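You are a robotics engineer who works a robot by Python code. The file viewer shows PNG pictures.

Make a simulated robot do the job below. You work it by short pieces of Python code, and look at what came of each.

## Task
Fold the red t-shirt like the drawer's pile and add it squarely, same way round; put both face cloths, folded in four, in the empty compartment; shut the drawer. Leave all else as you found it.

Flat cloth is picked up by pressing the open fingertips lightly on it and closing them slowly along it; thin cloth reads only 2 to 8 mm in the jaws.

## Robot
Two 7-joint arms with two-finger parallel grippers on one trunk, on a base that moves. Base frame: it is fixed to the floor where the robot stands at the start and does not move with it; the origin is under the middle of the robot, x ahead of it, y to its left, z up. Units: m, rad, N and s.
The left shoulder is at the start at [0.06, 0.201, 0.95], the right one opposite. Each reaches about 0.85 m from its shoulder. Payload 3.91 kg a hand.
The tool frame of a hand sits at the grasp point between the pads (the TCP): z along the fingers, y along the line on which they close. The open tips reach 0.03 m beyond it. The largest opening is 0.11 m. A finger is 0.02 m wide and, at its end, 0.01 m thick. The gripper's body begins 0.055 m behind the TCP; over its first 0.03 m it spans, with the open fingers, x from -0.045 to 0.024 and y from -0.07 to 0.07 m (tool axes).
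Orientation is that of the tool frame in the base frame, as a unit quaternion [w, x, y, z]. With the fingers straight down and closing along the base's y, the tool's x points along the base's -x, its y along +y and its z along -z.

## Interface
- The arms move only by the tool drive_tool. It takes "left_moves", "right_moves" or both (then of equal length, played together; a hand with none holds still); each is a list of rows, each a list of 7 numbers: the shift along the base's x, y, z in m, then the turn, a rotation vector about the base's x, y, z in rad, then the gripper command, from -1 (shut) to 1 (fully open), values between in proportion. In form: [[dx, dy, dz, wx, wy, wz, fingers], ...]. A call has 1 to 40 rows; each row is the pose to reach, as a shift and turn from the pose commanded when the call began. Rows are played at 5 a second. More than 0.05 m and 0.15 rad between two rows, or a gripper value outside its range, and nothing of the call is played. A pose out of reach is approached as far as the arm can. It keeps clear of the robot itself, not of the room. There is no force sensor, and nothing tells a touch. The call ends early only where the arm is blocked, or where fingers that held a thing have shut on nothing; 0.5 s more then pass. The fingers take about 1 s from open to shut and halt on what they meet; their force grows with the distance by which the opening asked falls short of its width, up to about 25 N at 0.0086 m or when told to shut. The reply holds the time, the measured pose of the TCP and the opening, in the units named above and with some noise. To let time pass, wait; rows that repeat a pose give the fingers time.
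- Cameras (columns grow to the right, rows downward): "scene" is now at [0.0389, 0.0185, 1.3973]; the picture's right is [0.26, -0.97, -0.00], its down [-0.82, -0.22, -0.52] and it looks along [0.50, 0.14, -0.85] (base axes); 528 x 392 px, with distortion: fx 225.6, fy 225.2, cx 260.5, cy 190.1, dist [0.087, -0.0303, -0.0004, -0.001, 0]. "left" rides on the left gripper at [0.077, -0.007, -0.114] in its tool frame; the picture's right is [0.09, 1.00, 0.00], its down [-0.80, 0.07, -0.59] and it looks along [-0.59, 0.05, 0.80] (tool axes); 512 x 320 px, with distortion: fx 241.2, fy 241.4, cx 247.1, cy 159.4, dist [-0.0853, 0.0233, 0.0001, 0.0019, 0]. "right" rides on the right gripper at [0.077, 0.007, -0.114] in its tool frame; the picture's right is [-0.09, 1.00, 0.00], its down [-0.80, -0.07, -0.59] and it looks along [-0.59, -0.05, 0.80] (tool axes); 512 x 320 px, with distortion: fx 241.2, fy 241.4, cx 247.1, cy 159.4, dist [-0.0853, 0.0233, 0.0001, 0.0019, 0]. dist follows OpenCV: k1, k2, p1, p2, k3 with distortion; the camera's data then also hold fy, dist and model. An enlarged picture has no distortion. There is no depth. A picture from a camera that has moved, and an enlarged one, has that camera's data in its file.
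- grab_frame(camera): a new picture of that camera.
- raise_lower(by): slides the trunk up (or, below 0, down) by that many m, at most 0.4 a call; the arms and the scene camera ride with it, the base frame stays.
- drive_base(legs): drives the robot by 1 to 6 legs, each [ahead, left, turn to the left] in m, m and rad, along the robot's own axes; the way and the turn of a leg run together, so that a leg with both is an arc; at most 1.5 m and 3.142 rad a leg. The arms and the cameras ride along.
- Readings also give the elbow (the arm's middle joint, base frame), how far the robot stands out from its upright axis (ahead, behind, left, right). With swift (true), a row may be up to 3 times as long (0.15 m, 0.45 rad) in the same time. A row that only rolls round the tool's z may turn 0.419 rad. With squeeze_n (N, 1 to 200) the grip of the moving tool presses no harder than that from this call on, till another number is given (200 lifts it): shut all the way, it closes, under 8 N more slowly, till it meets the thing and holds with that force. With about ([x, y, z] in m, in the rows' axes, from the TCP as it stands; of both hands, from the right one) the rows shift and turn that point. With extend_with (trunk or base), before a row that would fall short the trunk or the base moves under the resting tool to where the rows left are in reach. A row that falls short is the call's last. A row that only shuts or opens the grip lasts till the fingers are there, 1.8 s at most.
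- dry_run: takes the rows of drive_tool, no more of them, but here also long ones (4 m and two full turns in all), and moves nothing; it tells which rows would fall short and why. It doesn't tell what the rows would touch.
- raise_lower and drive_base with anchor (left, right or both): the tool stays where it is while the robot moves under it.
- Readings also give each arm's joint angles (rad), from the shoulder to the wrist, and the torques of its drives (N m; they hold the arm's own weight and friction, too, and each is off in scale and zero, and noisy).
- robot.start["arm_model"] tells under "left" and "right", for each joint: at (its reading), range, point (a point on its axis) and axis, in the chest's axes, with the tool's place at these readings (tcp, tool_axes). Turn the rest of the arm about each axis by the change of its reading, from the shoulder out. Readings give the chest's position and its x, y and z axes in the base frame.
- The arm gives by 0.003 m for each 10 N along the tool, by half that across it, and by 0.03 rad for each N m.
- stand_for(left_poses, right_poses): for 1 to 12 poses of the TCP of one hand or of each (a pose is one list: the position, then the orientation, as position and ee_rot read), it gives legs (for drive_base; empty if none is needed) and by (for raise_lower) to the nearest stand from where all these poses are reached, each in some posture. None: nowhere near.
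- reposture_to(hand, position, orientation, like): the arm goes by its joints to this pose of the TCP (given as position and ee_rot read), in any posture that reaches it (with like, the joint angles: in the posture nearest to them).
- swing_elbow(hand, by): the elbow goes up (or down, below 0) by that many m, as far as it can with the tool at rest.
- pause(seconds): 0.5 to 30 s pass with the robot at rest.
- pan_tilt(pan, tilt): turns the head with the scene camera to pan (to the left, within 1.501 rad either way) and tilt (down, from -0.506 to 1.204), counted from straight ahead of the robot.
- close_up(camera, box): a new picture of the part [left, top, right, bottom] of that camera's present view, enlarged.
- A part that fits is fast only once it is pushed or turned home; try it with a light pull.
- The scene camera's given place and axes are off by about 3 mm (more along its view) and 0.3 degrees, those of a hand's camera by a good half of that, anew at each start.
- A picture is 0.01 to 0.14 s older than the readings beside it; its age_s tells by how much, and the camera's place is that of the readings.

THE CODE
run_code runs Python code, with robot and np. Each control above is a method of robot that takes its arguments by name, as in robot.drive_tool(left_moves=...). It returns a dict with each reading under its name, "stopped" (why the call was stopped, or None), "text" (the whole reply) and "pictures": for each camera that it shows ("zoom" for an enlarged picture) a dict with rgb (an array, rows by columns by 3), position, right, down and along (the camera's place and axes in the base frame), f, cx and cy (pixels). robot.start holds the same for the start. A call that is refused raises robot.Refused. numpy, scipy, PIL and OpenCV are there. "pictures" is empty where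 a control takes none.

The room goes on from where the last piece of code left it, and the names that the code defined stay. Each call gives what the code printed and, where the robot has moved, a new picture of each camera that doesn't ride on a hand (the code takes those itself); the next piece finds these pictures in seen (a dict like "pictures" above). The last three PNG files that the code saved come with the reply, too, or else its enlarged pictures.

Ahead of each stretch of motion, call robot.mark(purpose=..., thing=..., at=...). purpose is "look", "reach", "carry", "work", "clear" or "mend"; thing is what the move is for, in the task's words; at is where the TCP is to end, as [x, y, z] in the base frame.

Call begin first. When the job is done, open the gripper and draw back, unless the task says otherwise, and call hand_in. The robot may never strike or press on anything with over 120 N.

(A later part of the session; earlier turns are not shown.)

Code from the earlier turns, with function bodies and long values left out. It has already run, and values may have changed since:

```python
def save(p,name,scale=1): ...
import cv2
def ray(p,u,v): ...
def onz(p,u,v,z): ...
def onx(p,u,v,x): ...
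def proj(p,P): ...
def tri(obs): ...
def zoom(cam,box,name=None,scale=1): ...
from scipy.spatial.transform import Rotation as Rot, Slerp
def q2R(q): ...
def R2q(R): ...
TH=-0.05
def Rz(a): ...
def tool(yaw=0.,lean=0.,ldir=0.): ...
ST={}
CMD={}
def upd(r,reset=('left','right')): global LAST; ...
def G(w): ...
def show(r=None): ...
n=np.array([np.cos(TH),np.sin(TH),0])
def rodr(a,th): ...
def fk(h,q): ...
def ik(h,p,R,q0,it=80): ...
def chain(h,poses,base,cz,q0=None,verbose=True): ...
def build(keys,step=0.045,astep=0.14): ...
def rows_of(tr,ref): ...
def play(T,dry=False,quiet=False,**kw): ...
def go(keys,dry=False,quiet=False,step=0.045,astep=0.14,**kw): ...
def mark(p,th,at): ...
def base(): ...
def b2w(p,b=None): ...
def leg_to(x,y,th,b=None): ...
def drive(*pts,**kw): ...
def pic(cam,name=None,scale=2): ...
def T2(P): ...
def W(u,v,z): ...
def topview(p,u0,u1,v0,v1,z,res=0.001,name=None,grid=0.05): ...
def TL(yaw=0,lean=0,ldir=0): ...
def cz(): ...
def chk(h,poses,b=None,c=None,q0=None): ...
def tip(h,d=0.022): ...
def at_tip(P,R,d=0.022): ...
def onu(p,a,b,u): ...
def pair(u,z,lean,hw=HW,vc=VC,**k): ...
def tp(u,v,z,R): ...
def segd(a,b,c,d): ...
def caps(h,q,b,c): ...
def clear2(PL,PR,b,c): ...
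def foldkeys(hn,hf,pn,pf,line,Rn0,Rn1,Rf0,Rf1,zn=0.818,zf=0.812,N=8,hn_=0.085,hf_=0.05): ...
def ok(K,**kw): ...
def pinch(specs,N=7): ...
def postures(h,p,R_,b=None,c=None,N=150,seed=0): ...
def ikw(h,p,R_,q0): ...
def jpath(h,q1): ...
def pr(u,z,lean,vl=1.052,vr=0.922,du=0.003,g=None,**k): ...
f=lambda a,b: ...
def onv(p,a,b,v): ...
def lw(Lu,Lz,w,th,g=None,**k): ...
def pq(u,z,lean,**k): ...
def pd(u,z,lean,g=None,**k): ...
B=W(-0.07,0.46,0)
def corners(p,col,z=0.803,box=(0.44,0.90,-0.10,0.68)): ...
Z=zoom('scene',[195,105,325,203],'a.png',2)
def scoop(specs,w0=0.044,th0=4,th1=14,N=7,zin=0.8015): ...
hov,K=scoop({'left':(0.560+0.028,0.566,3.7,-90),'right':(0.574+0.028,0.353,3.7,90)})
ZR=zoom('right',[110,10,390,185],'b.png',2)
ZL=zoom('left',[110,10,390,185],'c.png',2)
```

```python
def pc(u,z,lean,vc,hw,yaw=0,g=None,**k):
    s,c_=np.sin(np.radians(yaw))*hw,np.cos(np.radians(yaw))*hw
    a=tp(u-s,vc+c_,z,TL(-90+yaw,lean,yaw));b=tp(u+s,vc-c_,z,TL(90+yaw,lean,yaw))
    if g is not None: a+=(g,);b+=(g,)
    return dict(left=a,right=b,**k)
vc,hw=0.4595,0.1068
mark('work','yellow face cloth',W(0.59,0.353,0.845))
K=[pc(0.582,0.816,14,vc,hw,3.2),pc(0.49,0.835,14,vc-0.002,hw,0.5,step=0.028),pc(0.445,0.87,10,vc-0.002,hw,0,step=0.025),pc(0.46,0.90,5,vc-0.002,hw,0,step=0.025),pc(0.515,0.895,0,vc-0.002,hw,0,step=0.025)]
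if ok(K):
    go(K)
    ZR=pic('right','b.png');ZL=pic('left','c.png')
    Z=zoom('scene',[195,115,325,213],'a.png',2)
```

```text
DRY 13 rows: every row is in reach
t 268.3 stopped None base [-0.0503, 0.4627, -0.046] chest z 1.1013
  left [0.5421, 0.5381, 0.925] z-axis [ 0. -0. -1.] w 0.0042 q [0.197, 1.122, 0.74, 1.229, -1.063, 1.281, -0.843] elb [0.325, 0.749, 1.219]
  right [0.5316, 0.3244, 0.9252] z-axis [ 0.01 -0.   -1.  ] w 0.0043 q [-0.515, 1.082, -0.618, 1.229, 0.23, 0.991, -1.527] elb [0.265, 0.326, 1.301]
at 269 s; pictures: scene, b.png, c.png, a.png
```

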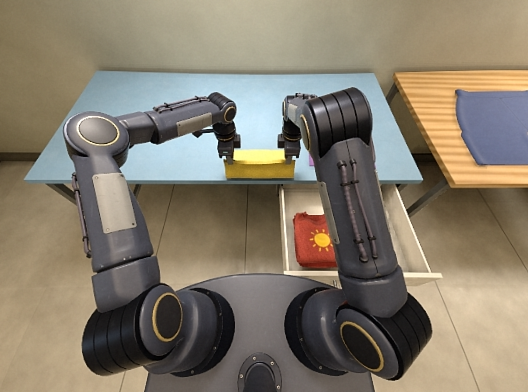

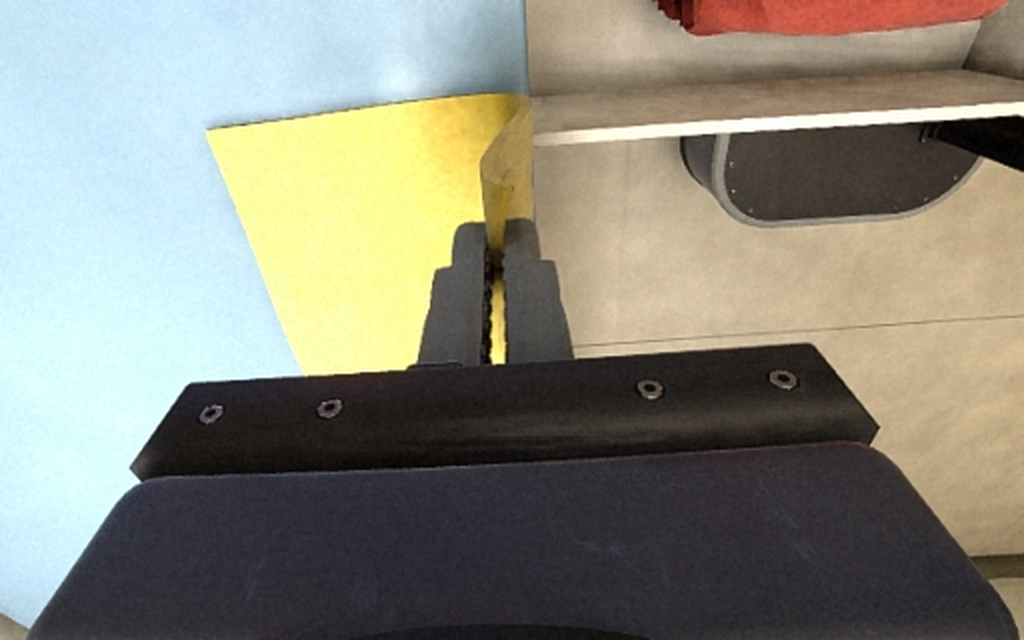

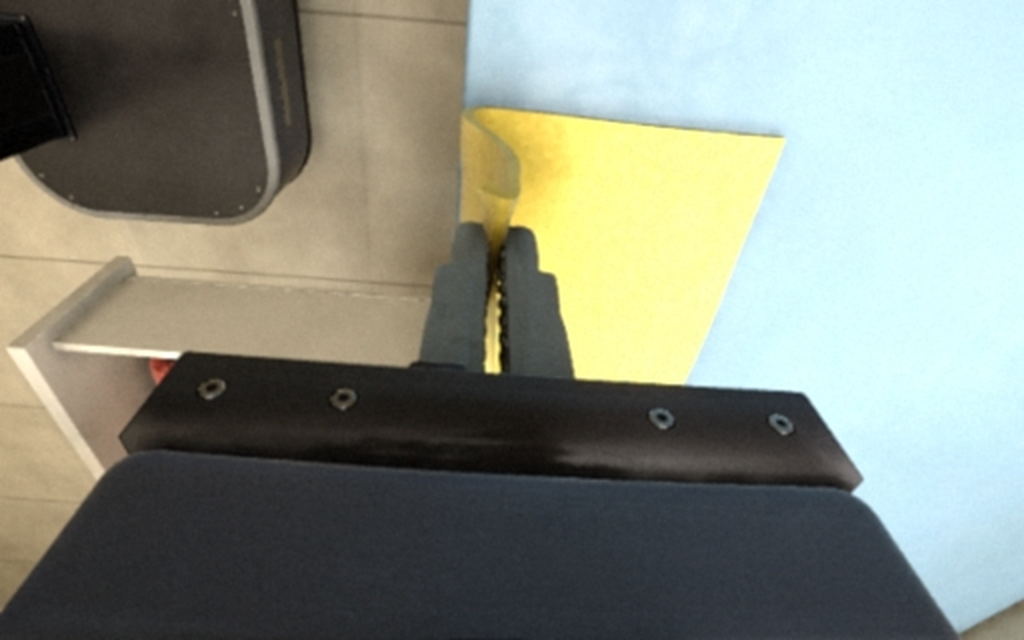

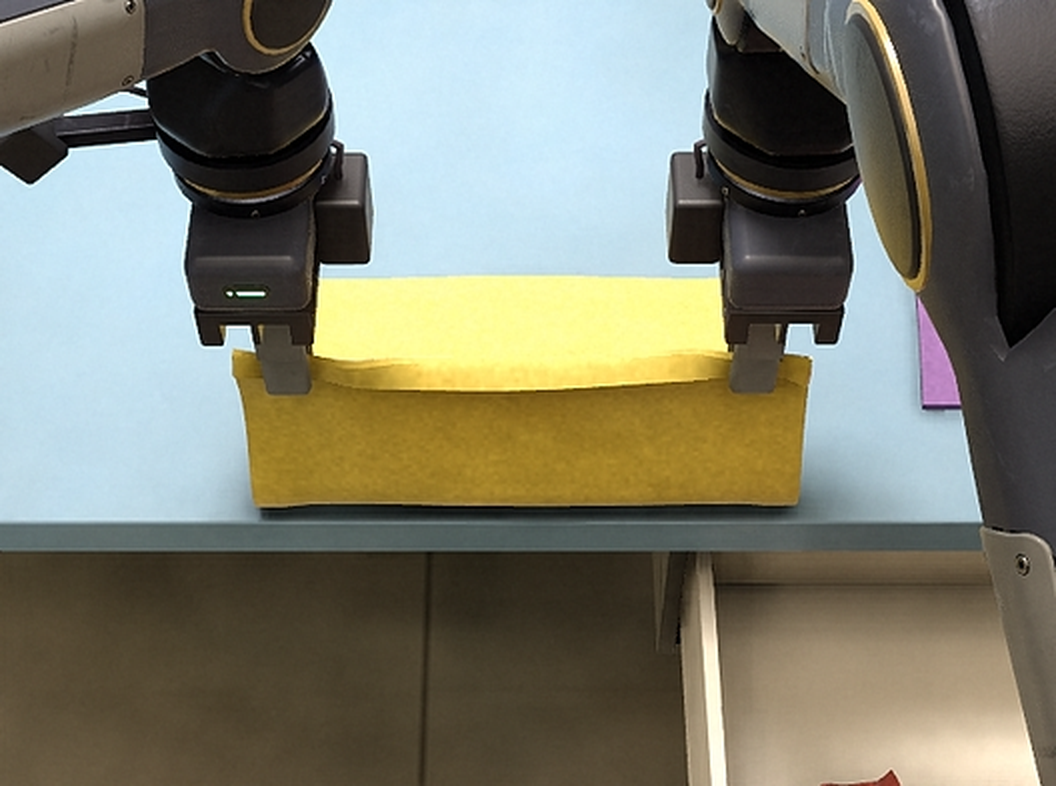

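```python
fR=T2(onz(ZR,206/2,130/2,0.803));fL=T2(onz(ZL,785/2,137/2,0.803));print(fR,fL,T2(onz(Z,520/2,276/2,0.803)))
print([onv(ZL,a/2,b/2,fL[1]-0.002).round(3) for a,b in [(500,108),(466,112),(515,155),(515,195),(480,190)]])
print([onv(ZR,a/2,b/2,fR[1]-0.002).round(3) for a,b in [(480,95),(528,100),(484,160),(500,185)]])
```

```text
[0.6548 0.3203 0.803 ] [0.6573 0.5902 0.803 ] [0.6604 0.4621 0.803 ]
[array([0.517, 0.588, 0.8  ]), array([0.501, 0.588, 0.813]), array([0.521, 0.588, 0.869]), array([0.52 , 0.588, 0.906]), array([0.51 , 0.588, 0.904])]
[array([0.519, 0.318, 0.806]), array([0.498, 0.318, 0.825]), array([0.515, 0.318, 0.899]), array([0.51 , 0.318, 0.92 ])]
at 269 s; pictures: none, as the robot has not moved
```

```python
vc=0.4575
K=[pc(0.57,0.88,3,vc,hw,0,step=0.028),pc(0.61,0.845,7,vc,hw,0,step=0.025),pc(0.629,0.814,10,vc,hw,0,step=0.018)]
if ok(K):
    go(K)
    ZR=pic('right','b.png');ZL=pic('left','c.png')
    Z=zoom('scene',[195,115,325,213],'a.png',2)
```

```text
DRY 7 rows: every row is in reach
t 270.5 stopped None base [-0.0503, 0.4627, -0.046] chest z 1.1015
  left [0.6516, 0.5322, 0.8436] z-axis [ 0.17 -0.01 -0.99] w 0.0042 q [0.103, 1.431, 0.674, 0.733, -1.173, 1.138, -1.047] elb [0.356, 0.689, 1.134]
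  right [0.641, 0.3189, 0.8435] z-axis [ 0.17 -0.01 -0.99] w 0.0043 q [-0.305, 1.414, -0.569, 0.73, 0.23, 0.937, -1.497] elb [0.323, 0.315, 1.186]
at 270 s; pictures: scene, b.png, c.png, a.png
```

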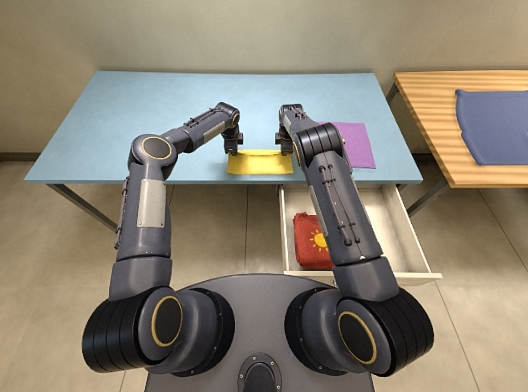

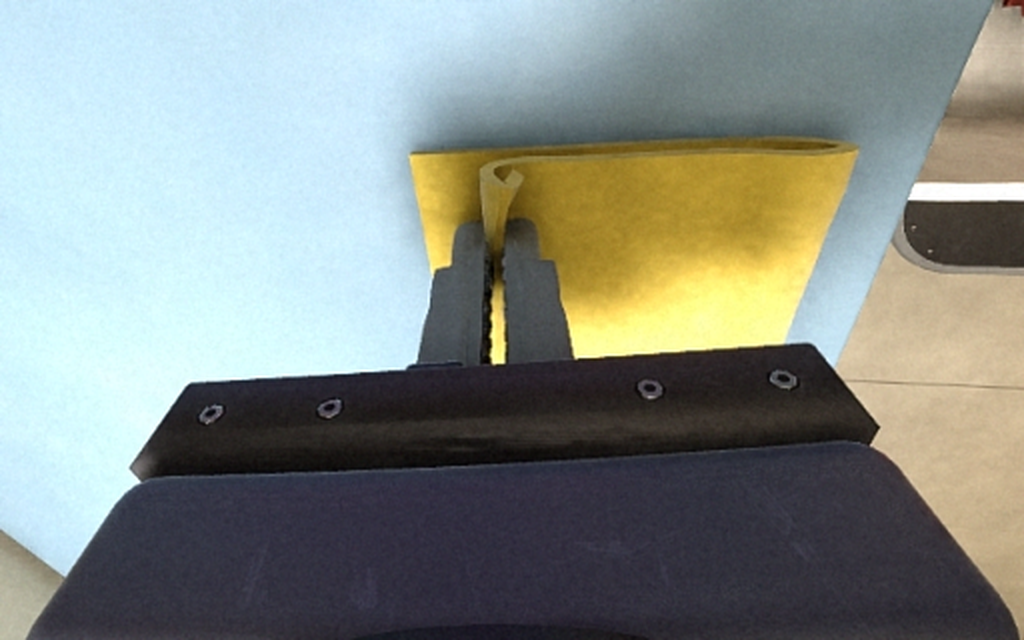

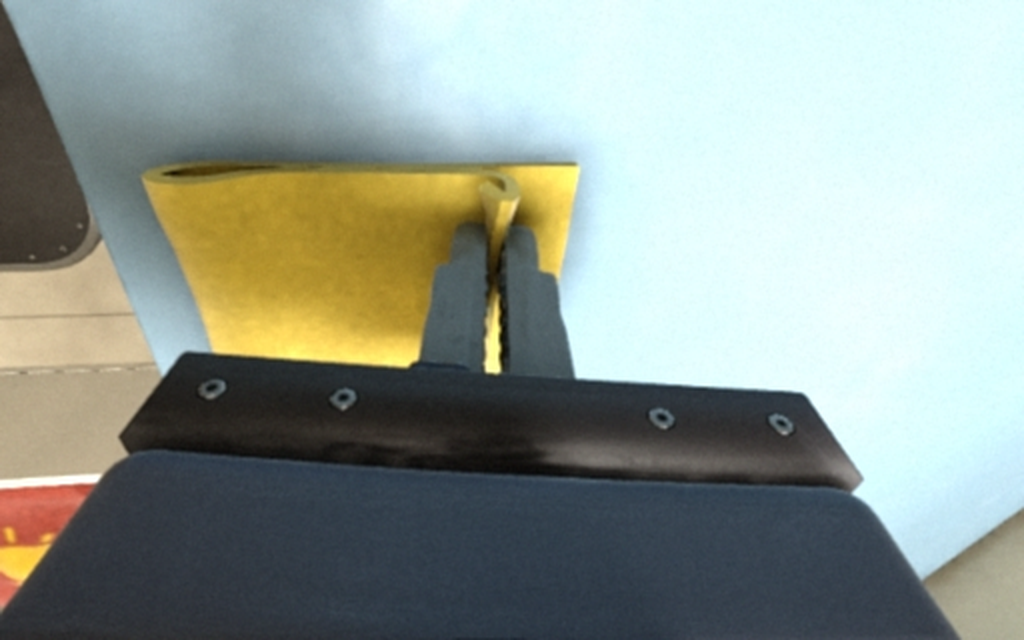

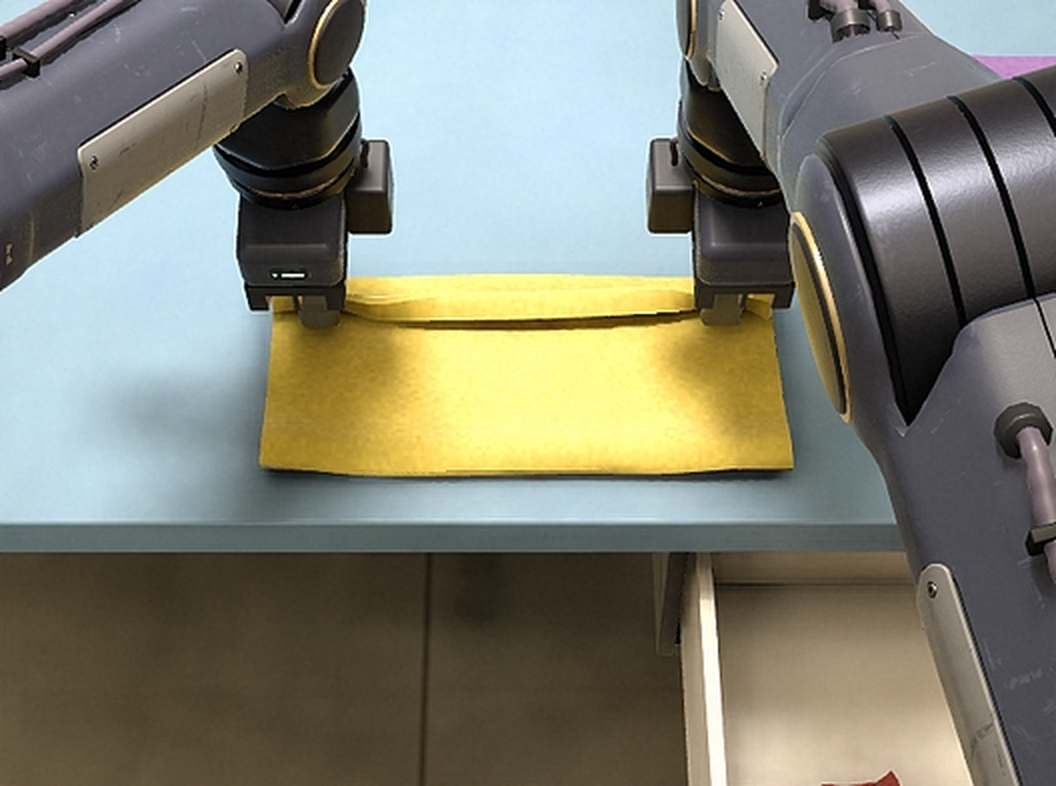

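```python
g_=G(0.02)
K=[pc(0.633,0.813,11,vc,hw,0),pc(0.633,0.813,11,vc,hw,0,g=g_),pc(0.668,0.819,18,vc,hw,0,g=g_,step=0.013),pc(0.668,0.85,18,vc,hw,0,g=g_),
   dict(left=tp(0.59,0.63,0.875,TL(-20,0))+(G(0.05),),right=tp(0.56,0.26,0.89,TL(50,0))+(G(0.05),))]
if ok(K):
    go(K)
    Z=zoom('scene',[195,115,325,213],'a.png',2)
    print(corners(Z,'y',0.806))
    ZL=pic('left','c.png')
```

```text
DRY 15 rows: every row is in reach
t 278.7 stopped None base [-0.0503, 0.4627, -0.046] chest z 1.1013
  left [0.6215, 0.5993, 0.9052] z-axis [-0. -0. -1.] w 0.0503 q [0.173, 1.26, 0.642, 0.792, -0.991, 1.353, 0.04] elb [0.342, 0.729, 1.179]
  right [0.5725, 0.2314, 0.9202] z-axis [-0.  0. -1.] w 0.0503 q [-0.335, 1.155, -0.724, 1.011, 0.34, 1.114, -1.035] elb [0.295, 0.289, 1.265]
{'nl': array([0.546, 0.596]), 'nr': array([0.536, 0.325]), 'fl': array([0.682, 0.592]), 'fr': array([0.675, 0.325])}
at 279 s; pictures: scene, a.png, c.png
```

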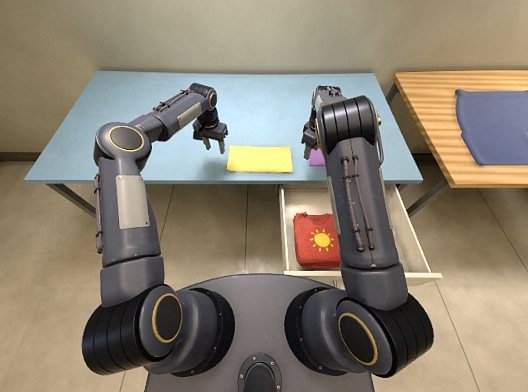

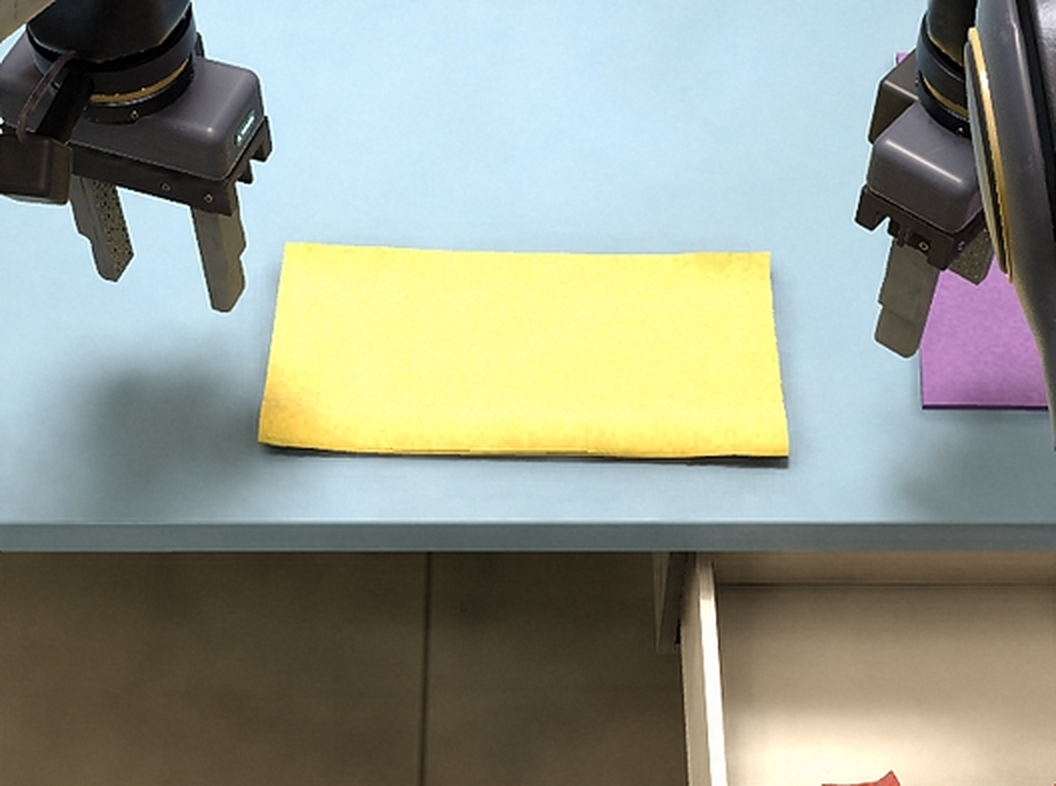

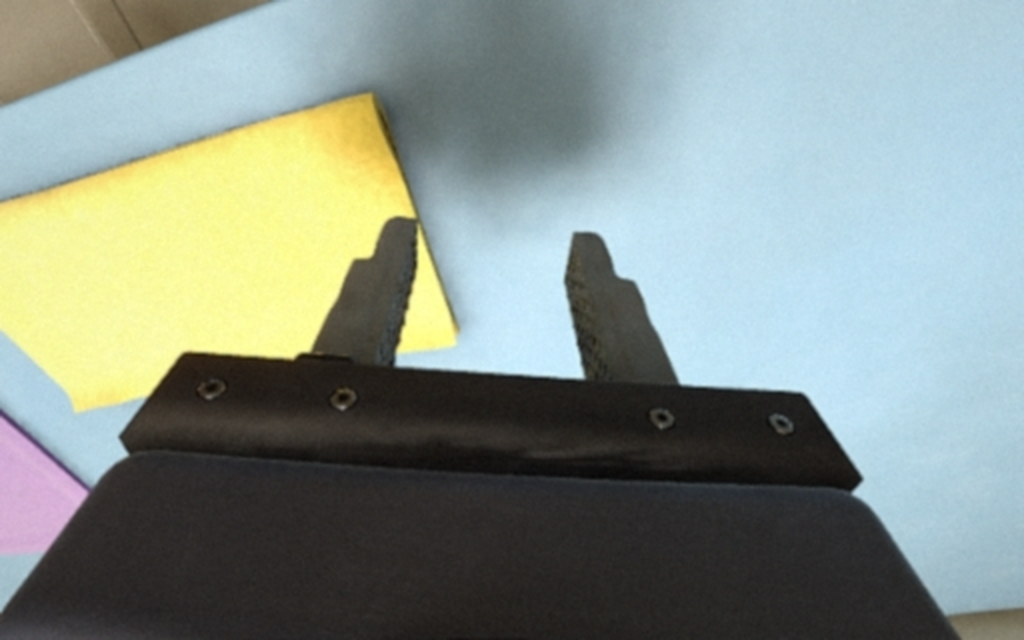

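```python
eL=[T2(onz(ZL,a/2,b/2,0.807)) for a,b in [(374,94),(410,200),(457,346)]];print(eL)
def scoop2(h,u,v,al,sd,fl=0,w0=0.062,th0=5,th1=20,N=8,zin=0.8045):
    def c(w,th,dz=0):
        a=np.radians(th);d=np.array([np.cos(np.radians(al)),np.sin(np.radians(al))]);p=np.array([u,v])-d*w/2*np.cos(a)
        R_=TL(al+sd,th,al)
        if fl: 
            y=R_.apply([0,1,0]);s=np.sign(np.cross(y,R_.apply([0,0,1]))@n);R_=Rot.from_rotvec(y*s*np.radians(fl))*R_
        return tp(p[0],p[1],zin-w/2*np.sin(a)+dz+0.008*np.sin(np.radians(fl)),R_)
    hov={h:c(w0,th0,0.05)+(G(w0),)}
    K=[{h:c(w0,th0,0.014)},{h:c(w0,th0),'n':2}]
    for i in range(1,N+2):
        s=max(0,i-1)/N
        K.append({h:c(max(0.010,w0*(1-s)),th0+(th1-th0)*s**2)+(G(w0*max(0,1-i/N)),)})
    return hov,K
mark('reach','yellow face cloth',W(0.612,0.55,0.83))
hov,K=scoop2('left',0.612,eL[1][1]-0.045,-92,90,fl=8)
print(K[-1]['left'][1].as_matrix().round(2))
if ok([hov]+K):
    go([hov]+K)
    print(T2(ST['left'][0]-CMD['left'][0]))
    ZL=zoom('left',[110,10,390,185],'c.png',2)
    Z=zoom('scene',[215,125,305,193],'a.png',2)
```

```text
[array([0.5438, 0.5903, 0.807 ]), array([0.5921, 0.5885, 0.807 ]), array([0.6822, 0.5834, 0.807 ])]
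[[-0.99  0.08  0.11]
 [ 0.04  0.94 -0.35]
 [-0.13 -0.34 -0.93]]
DRY 15 rows: every row is in reach
t 282.6 stopped None base [-0.0503, 0.4627, -0.046] chest z 1.1019
  left [0.6362, 0.5284, 0.8345] z-axis [ 0.11 -0.35 -0.93] w 0.0083 q [0.264, 1.417, 0.75, 0.819, -0.887, 1.009, 0.305] elb [0.3481, 0.741, 1.121]
  right [0.5725, 0.2318, 0.92] z-axis [-0.  0. -1.] w 0.0503 q [-0.335, 1.157, -0.724, 1.007, 0.34, 1.114, -1.037] elb [0.296, 0.289, 1.264]
[0.0006 0.001  0.0027]
at 283 s; pictures: scene, c.png, a.png
```

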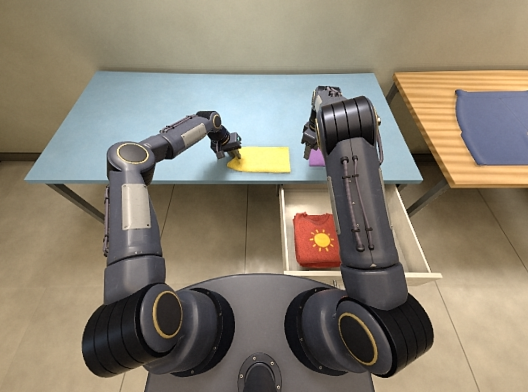

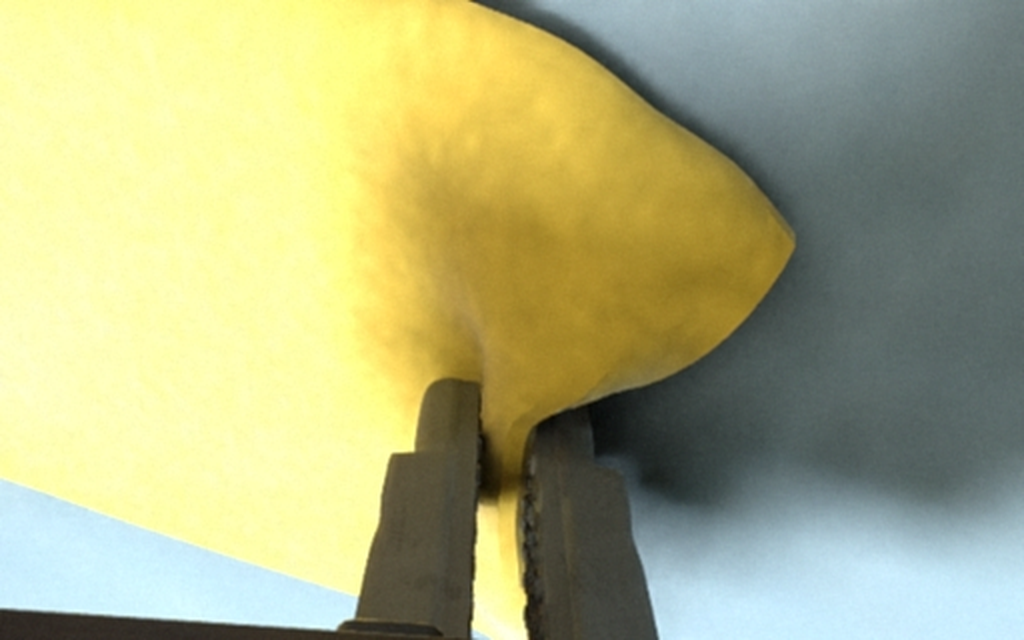

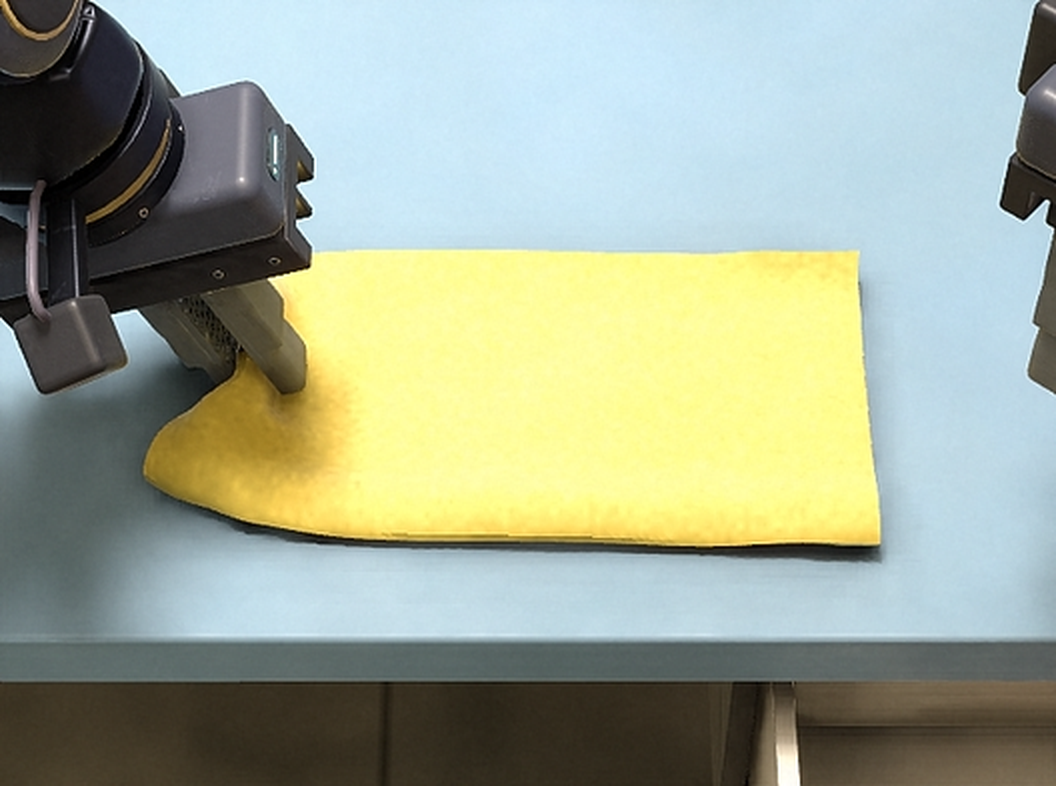

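```python
def TF(al,sd,th,fl):
    R_=TL(al+sd,th,al);y=R_.apply([0,1,0]);s=np.sign(np.cross(y,R_.apply([0,0,1]))@n)
    return Rot.from_rotvec(y*s*np.radians(fl))*R_
mark('work','yellow face cloth',W(0.60,0.365,0.85))
K=[dict(left=tp(0.612,0.54,0.835,TF(-92,90,14,9)),step=0.02),dict(left=tp(0.611,0.505,0.87,TF(-92,90,6,11)),step=0.025),dict(left=tp(0.61,0.46,0.882,TF(-92,90,0,14)),step=0.025)]
if ok(K):
    go(K)
    ZL=pic('left','c.png');ZR=pic('right','b.png')
    Z=zoom('scene',[215,125,305,193],'a.png',2)
```

```text
DRY 7 rows: every row is in reach
t 284.6 stopped None base [-0.0503, 0.4627, -0.046] chest z 1.1007
  left [0.6248, 0.4284, 0.9117] z-axis [ 0.24 -0.02 -0.97] w 0.008 q [-0.119, 1.325, 0.557, 0.831, -1.077, 1.122, 0.702] elb [0.346, 0.633, 1.191]
  right [0.5727, 0.2311, 0.9198] z-axis [-0.  0. -1.] w 0.0503 q [-0.337, 1.155, -0.724, 1.009, 0.339, 1.115, -1.037] elb [0.295, 0.289, 1.264]
at 285 s; pictures: scene, c.png, b.png, a.png
```

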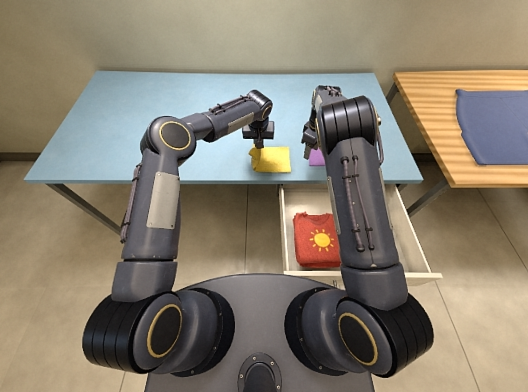

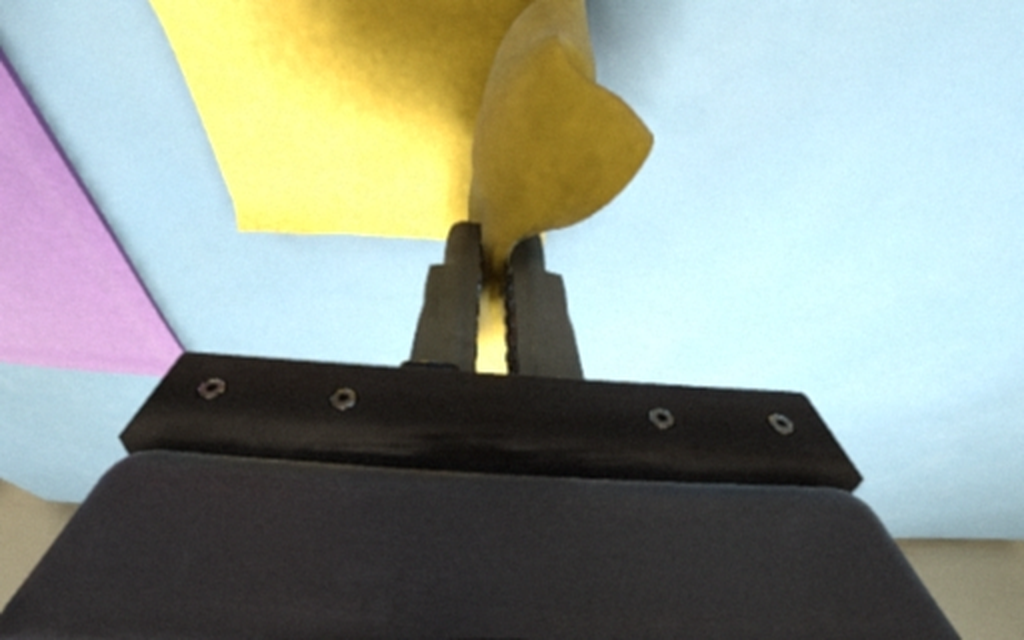

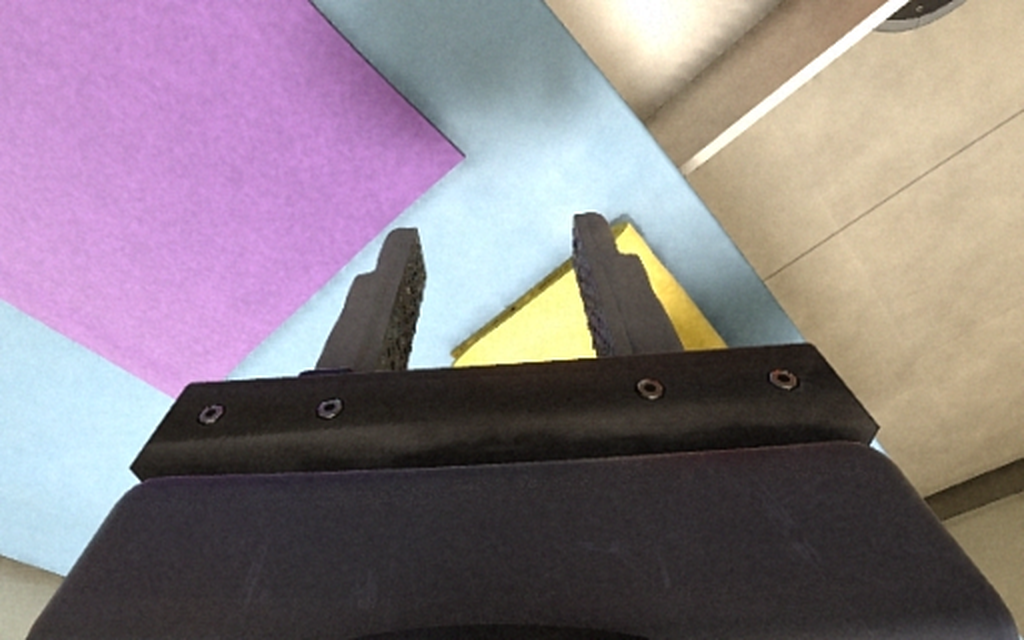

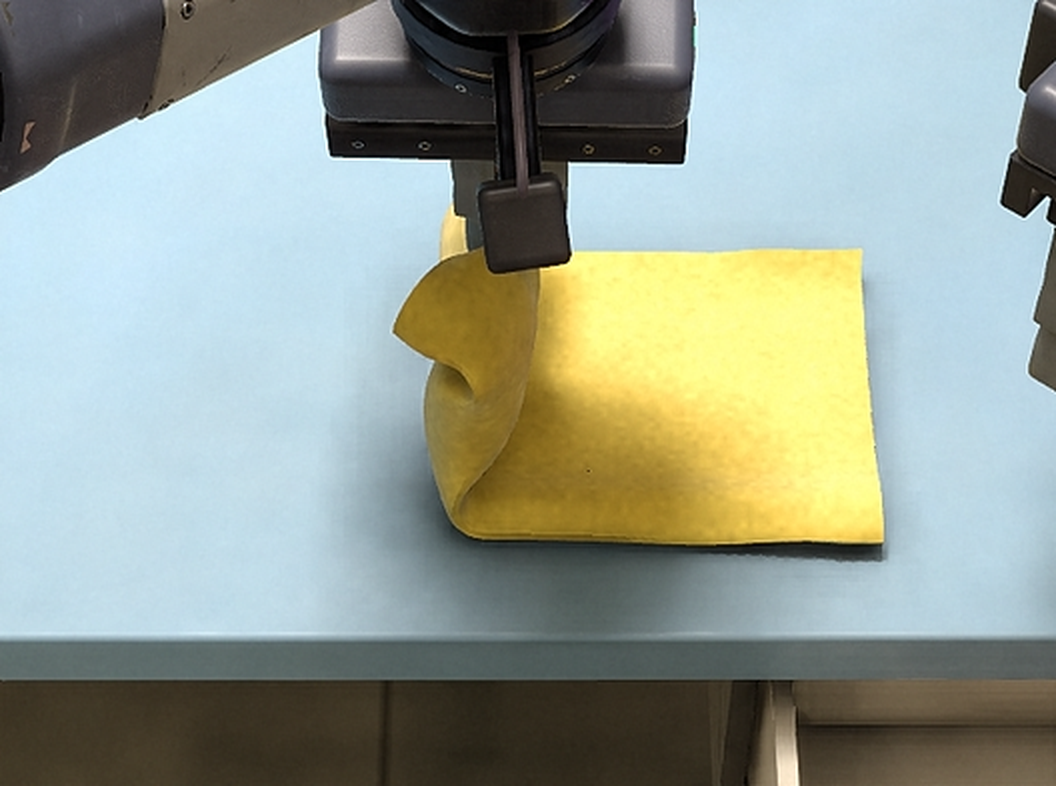

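```python
K=[dict(left=tp(0.607,0.41,0.868,TF(-92,90,-6,20)),right=tp(0.55,0.21,0.89,TL(30)),step=0.026),
   dict(left=tp(0.605,0.377,0.842,TF(-92,90,-10,25)),right=tp(0.54,0.17,0.89,TL(10)),step=0.022),
   dict(left=tp(0.604,0.364,0.823,TF(-92,90,-12,27)),step=0.014)]
if ok(K):
    go(K)
    ZL=pic('left','c.png')
    Z=zoom('scene',[235,130,315,190],'a.png',2)
```

```text
DRY 8 rows: every row is in reach
t 287.5 stopped None base [-0.0503, 0.4627, -0.046] chest z 1.1006
  left [0.6073, 0.3286, 0.8494] z-axis [ 0.47  0.15 -0.87] w 0.0079 q [-0.403, 1.546, 0.333, 0.721, -1.281, 1.026, 1.011] elb [0.326, 0.52, 1.154]
  right [0.5474, 0.1428, 0.9201] z-axis [ 0.  0. -1.] w 0.0503 q [-0.271, 1.11, -0.876, 1.101, 0.473, 1.093, -0.578] elb [0.294, 0.265, 1.27]
at 288 s; pictures: scene, c.png, a.png
```

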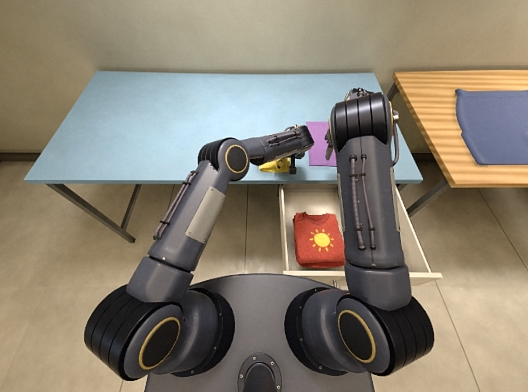

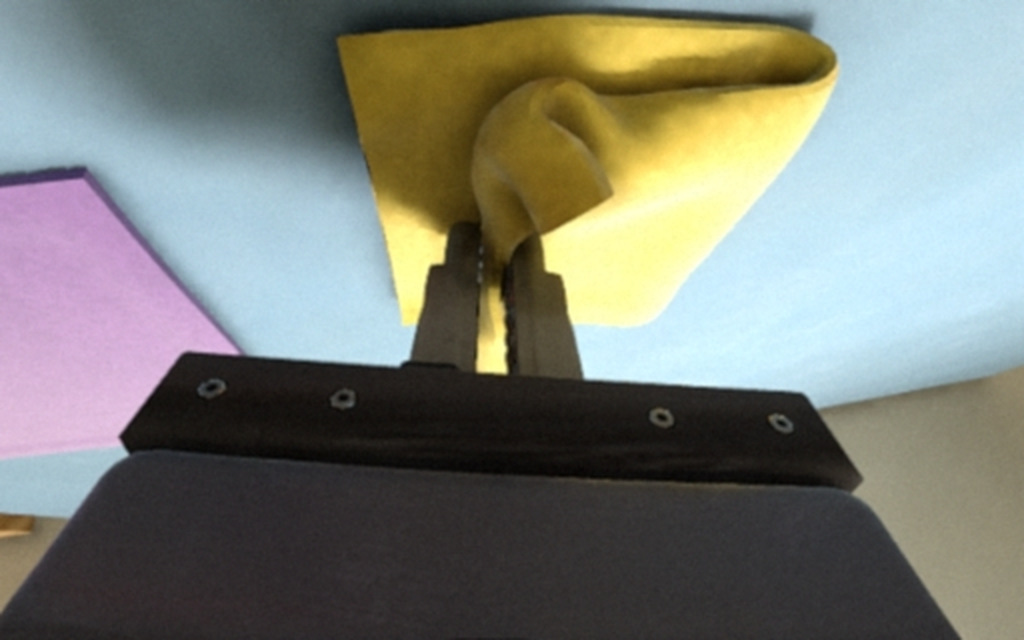

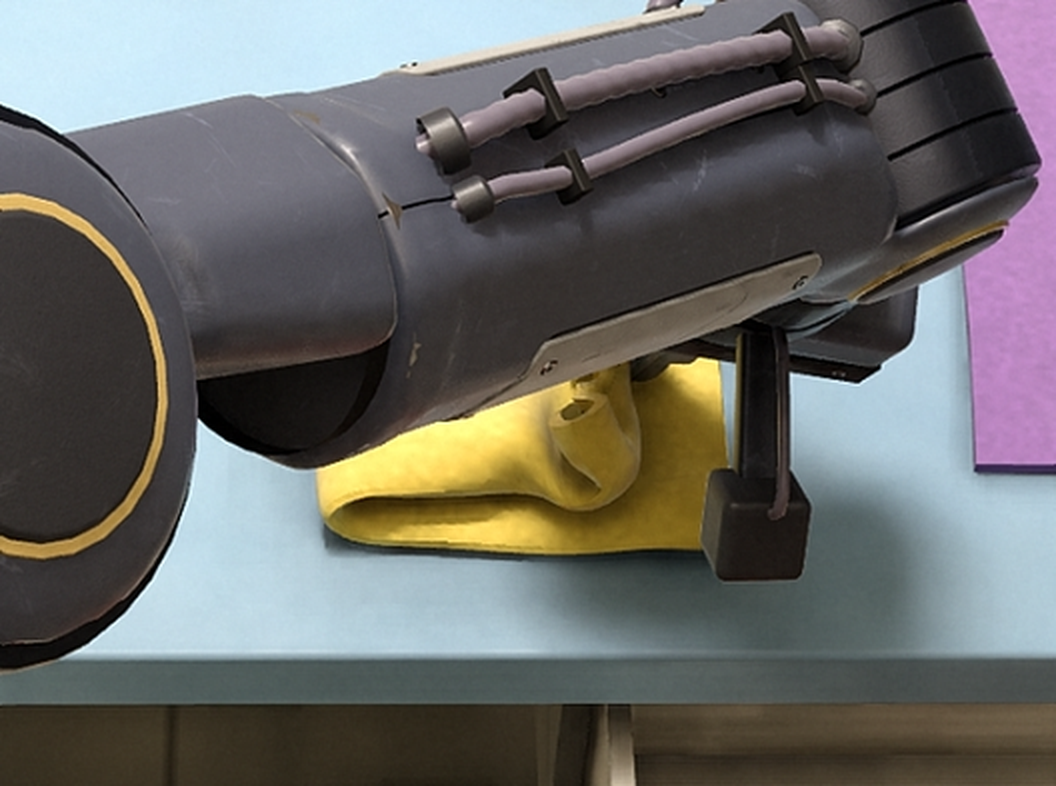

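```python
K=[dict(left=tp(0.604,0.361,0.825,TF(-92,90,-12,27))+(G(0.026),)),
   dict(left=tp(0.60,0.335,0.829,TF(-92,90,-6,29)),step=0.013),
   dict(left=tp(0.597,0.31,0.836,TF(-92,90,0,30)),step=0.013),
   dict(left=tp(0.595,0.315,0.885,TF(-92,90,0,28)),step=0.03),
   dict(left=tp(0.60,0.50,0.885,TF(-92,90,4,14))+(G(0.05),))]
if ok(K):
    go(K)
    ZL=pic('left','c.png')
    Z=zoom('scene',[235,130,315,190],'a.png',2)
```

```text
DRY 12 rows: every row is in reach
t 290.9 stopped None base [-0.0503, 0.4627, -0.046] chest z 1.1005
  left [0.6173, 0.4716, 0.9144] z-axis [ 0.23 -0.09 -0.97] w 0.0499 q [0.021, 1.223, 0.592, 1.009, -1.058, 1.033, 0.684] elb [0.341, 0.687, 1.206]
  right [0.5477, 0.1428, 0.92] z-axis [ 0.  0. -1.] w 0.0503 q [-0.271, 1.11, -0.876, 1.1, 0.473, 1.093, -0.578] elb [0.294, 0.265, 1.27]
at 291 s; pictures: scene, c.png, a.png
```

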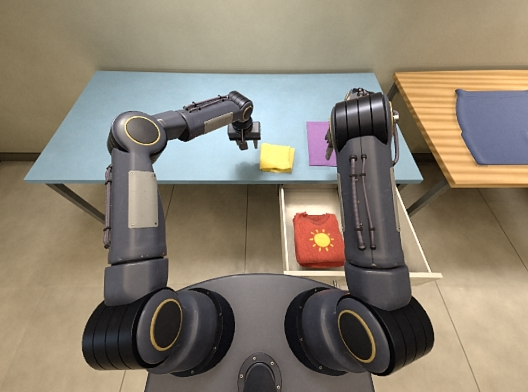

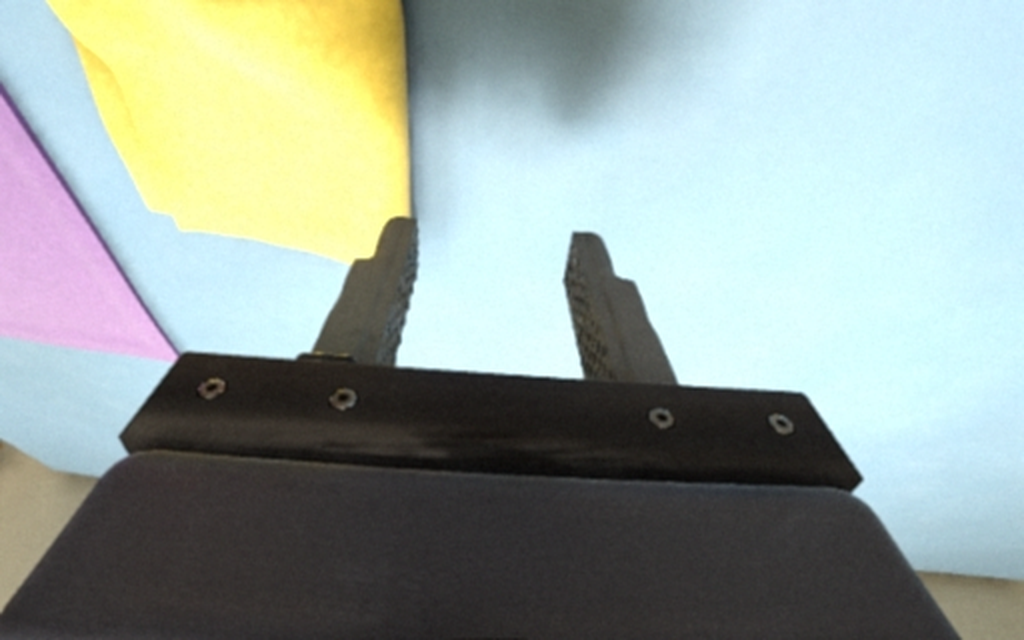

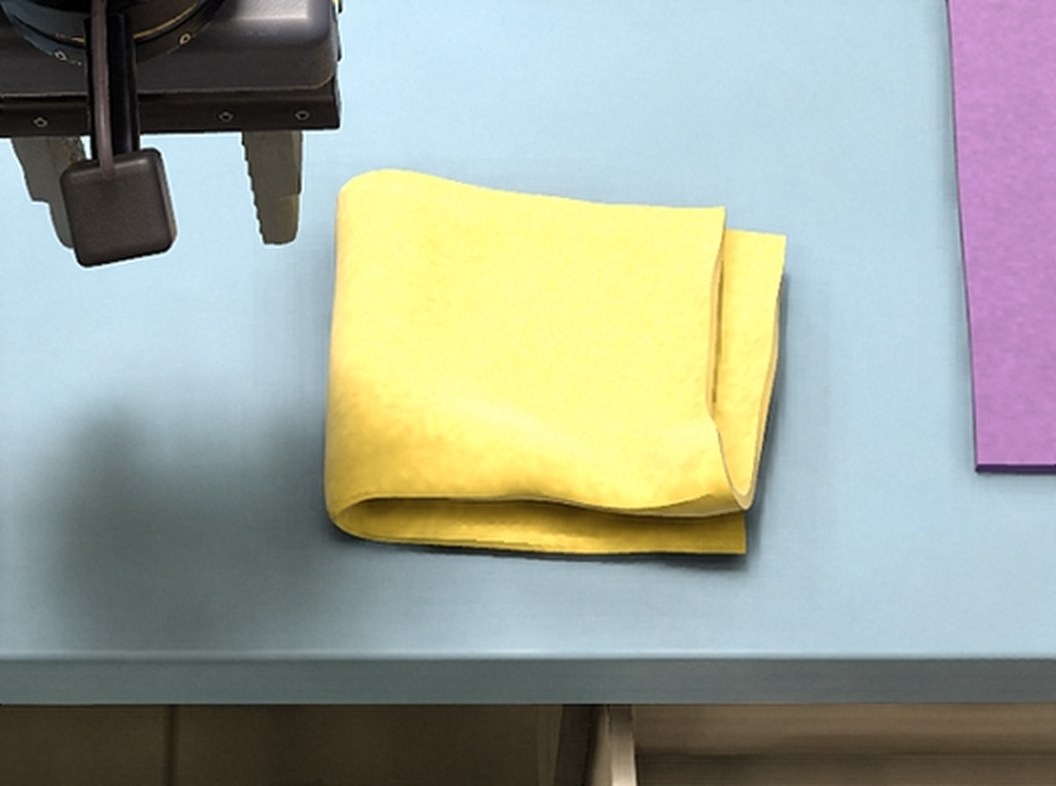

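```python
import inspect
show()
p=pic('scene','s.png')
```

```text
t 290.9 stopped None base [-0.0503, 0.4627, -0.046] chest z 1.1005
  left [0.6173, 0.4716, 0.9144] z-axis [ 0.23 -0.09 -0.97] w 0.0499 q [0.021, 1.223, 0.592, 1.009, -1.058, 1.033, 0.684] elb [0.341, 0.687, 1.206]
  right [0.5477, 0.1428, 0.92] z-axis [ 0.  0. -1.] w 0.0503 q [-0.271, 1.11, -0.876, 1.1, 0.473, 1.093, -0.578] elb [0.294, 0.265, 1.27]
at 291 s; pictures: s.png
```

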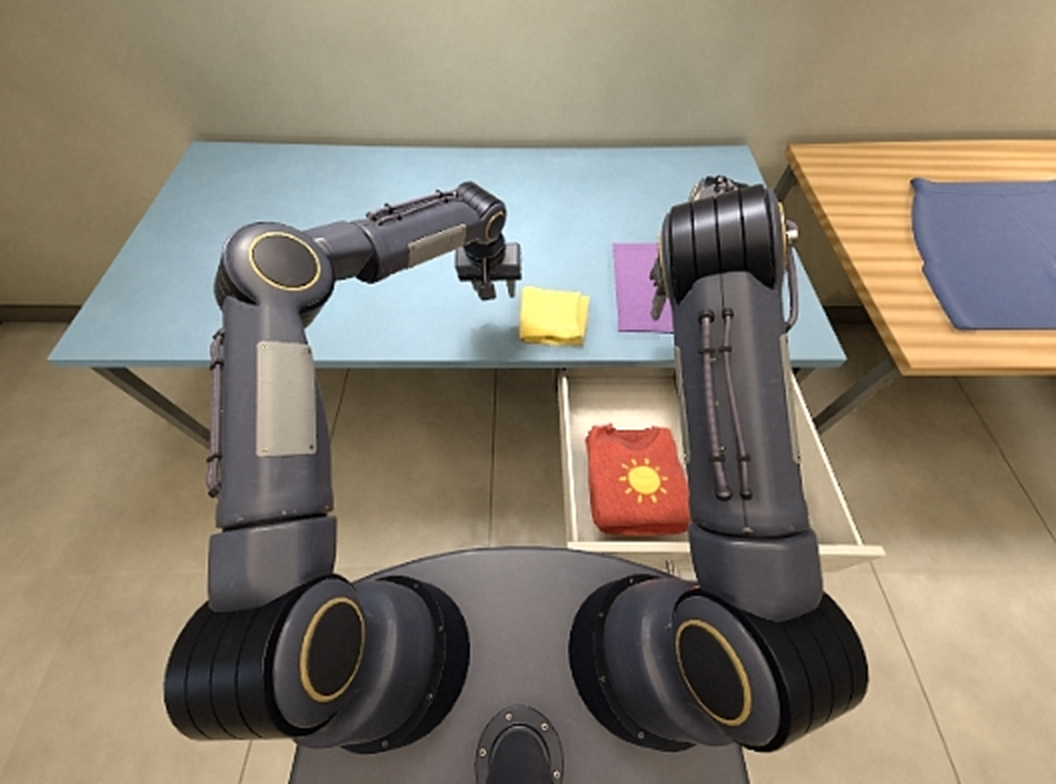

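```python
Z=zoom('scene',[240,130,320,190],'z.png',1)
topview(Z,0.5,0.74,0.26,0.5,0.81,0.0003,'tv.png')
pl=pic('left','l.png')
```

```text
at 291 s; pictures: z.png, tv.png, l.png
```

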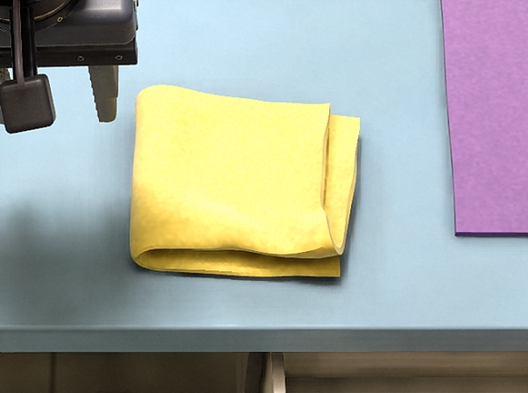

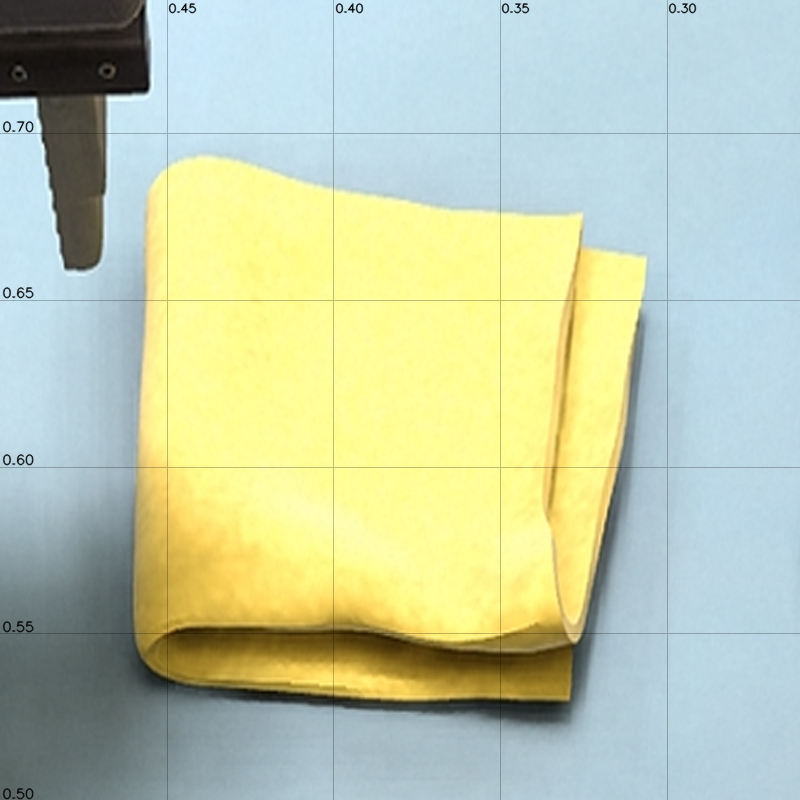

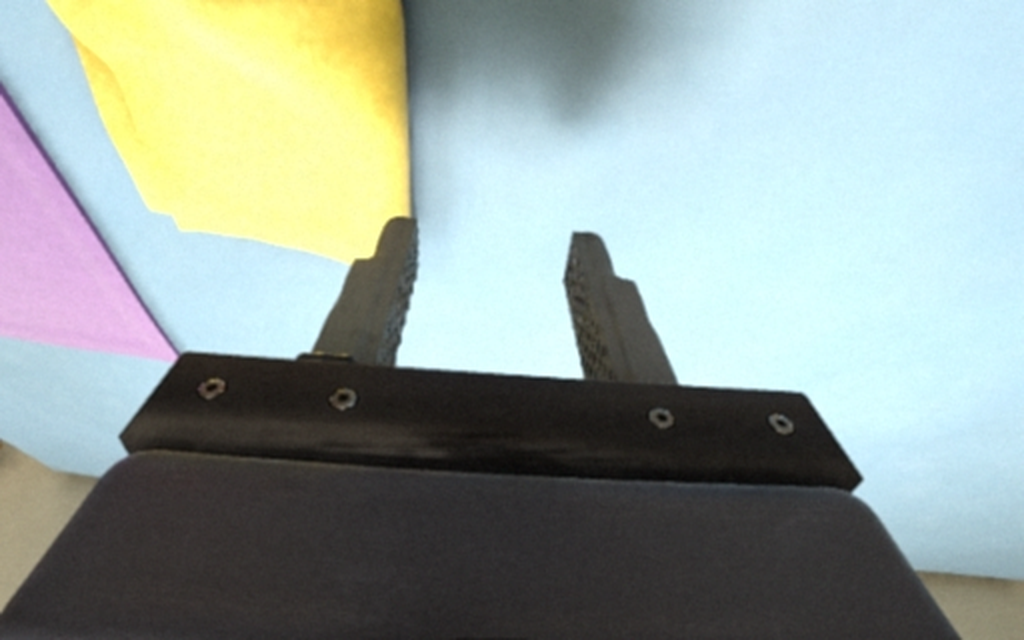

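```python
hov,K=scoop2('left',0.605,0.417,-91,90,fl=8,w0=0.058,th0=9,th1=28,zin=0.808)
lift=[dict(left=tp(0.605,0.415,0.83,TF(-91,90,25,8)),step=0.02),
      dict(left=tp(0.595,0.40,0.89,TF(-93,90,14,6)),step=0.03),
      dict(left=tp(0.56,0.38,0.95,TL(-18)),step=0.035),
      dict(left=tp(0.50,0.365,0.98,TL(-45)),step=0.035)]
if ok([hov]+K+lift):
    mark('reach','yellow face cloth',K[-1]['left'][0])
    r=go([hov]+K)
    print('w',ST['left'][2])
    Z=zoom('scene',[225,120,325,195],'z.png',1)
    pl=pic('left','l.png')
```

```text
DRY 26 rows: every row is in reach
t 295.0 stopped None base [-0.0503, 0.4627, -0.046] chest z 1.1014
  left [0.6239, 0.4055, 0.8368] z-axis [ 0.11 -0.47 -0.88] w 0.0086 q [0.113, 1.52, 0.801, 0.766, -0.855, 0.925, 0.429] elb [0.358, 0.682, 1.105]
  right [0.5476, 0.1431, 0.9201] z-axis [ 0.  0. -1.] w 0.0503 q [-0.269, 1.112, -0.876, 1.098, 0.473, 1.091, -0.578] elb [0.295, 0.265, 1.27]
w 0.0086
at 295 s; pictures: scene, z.png, l.png
```

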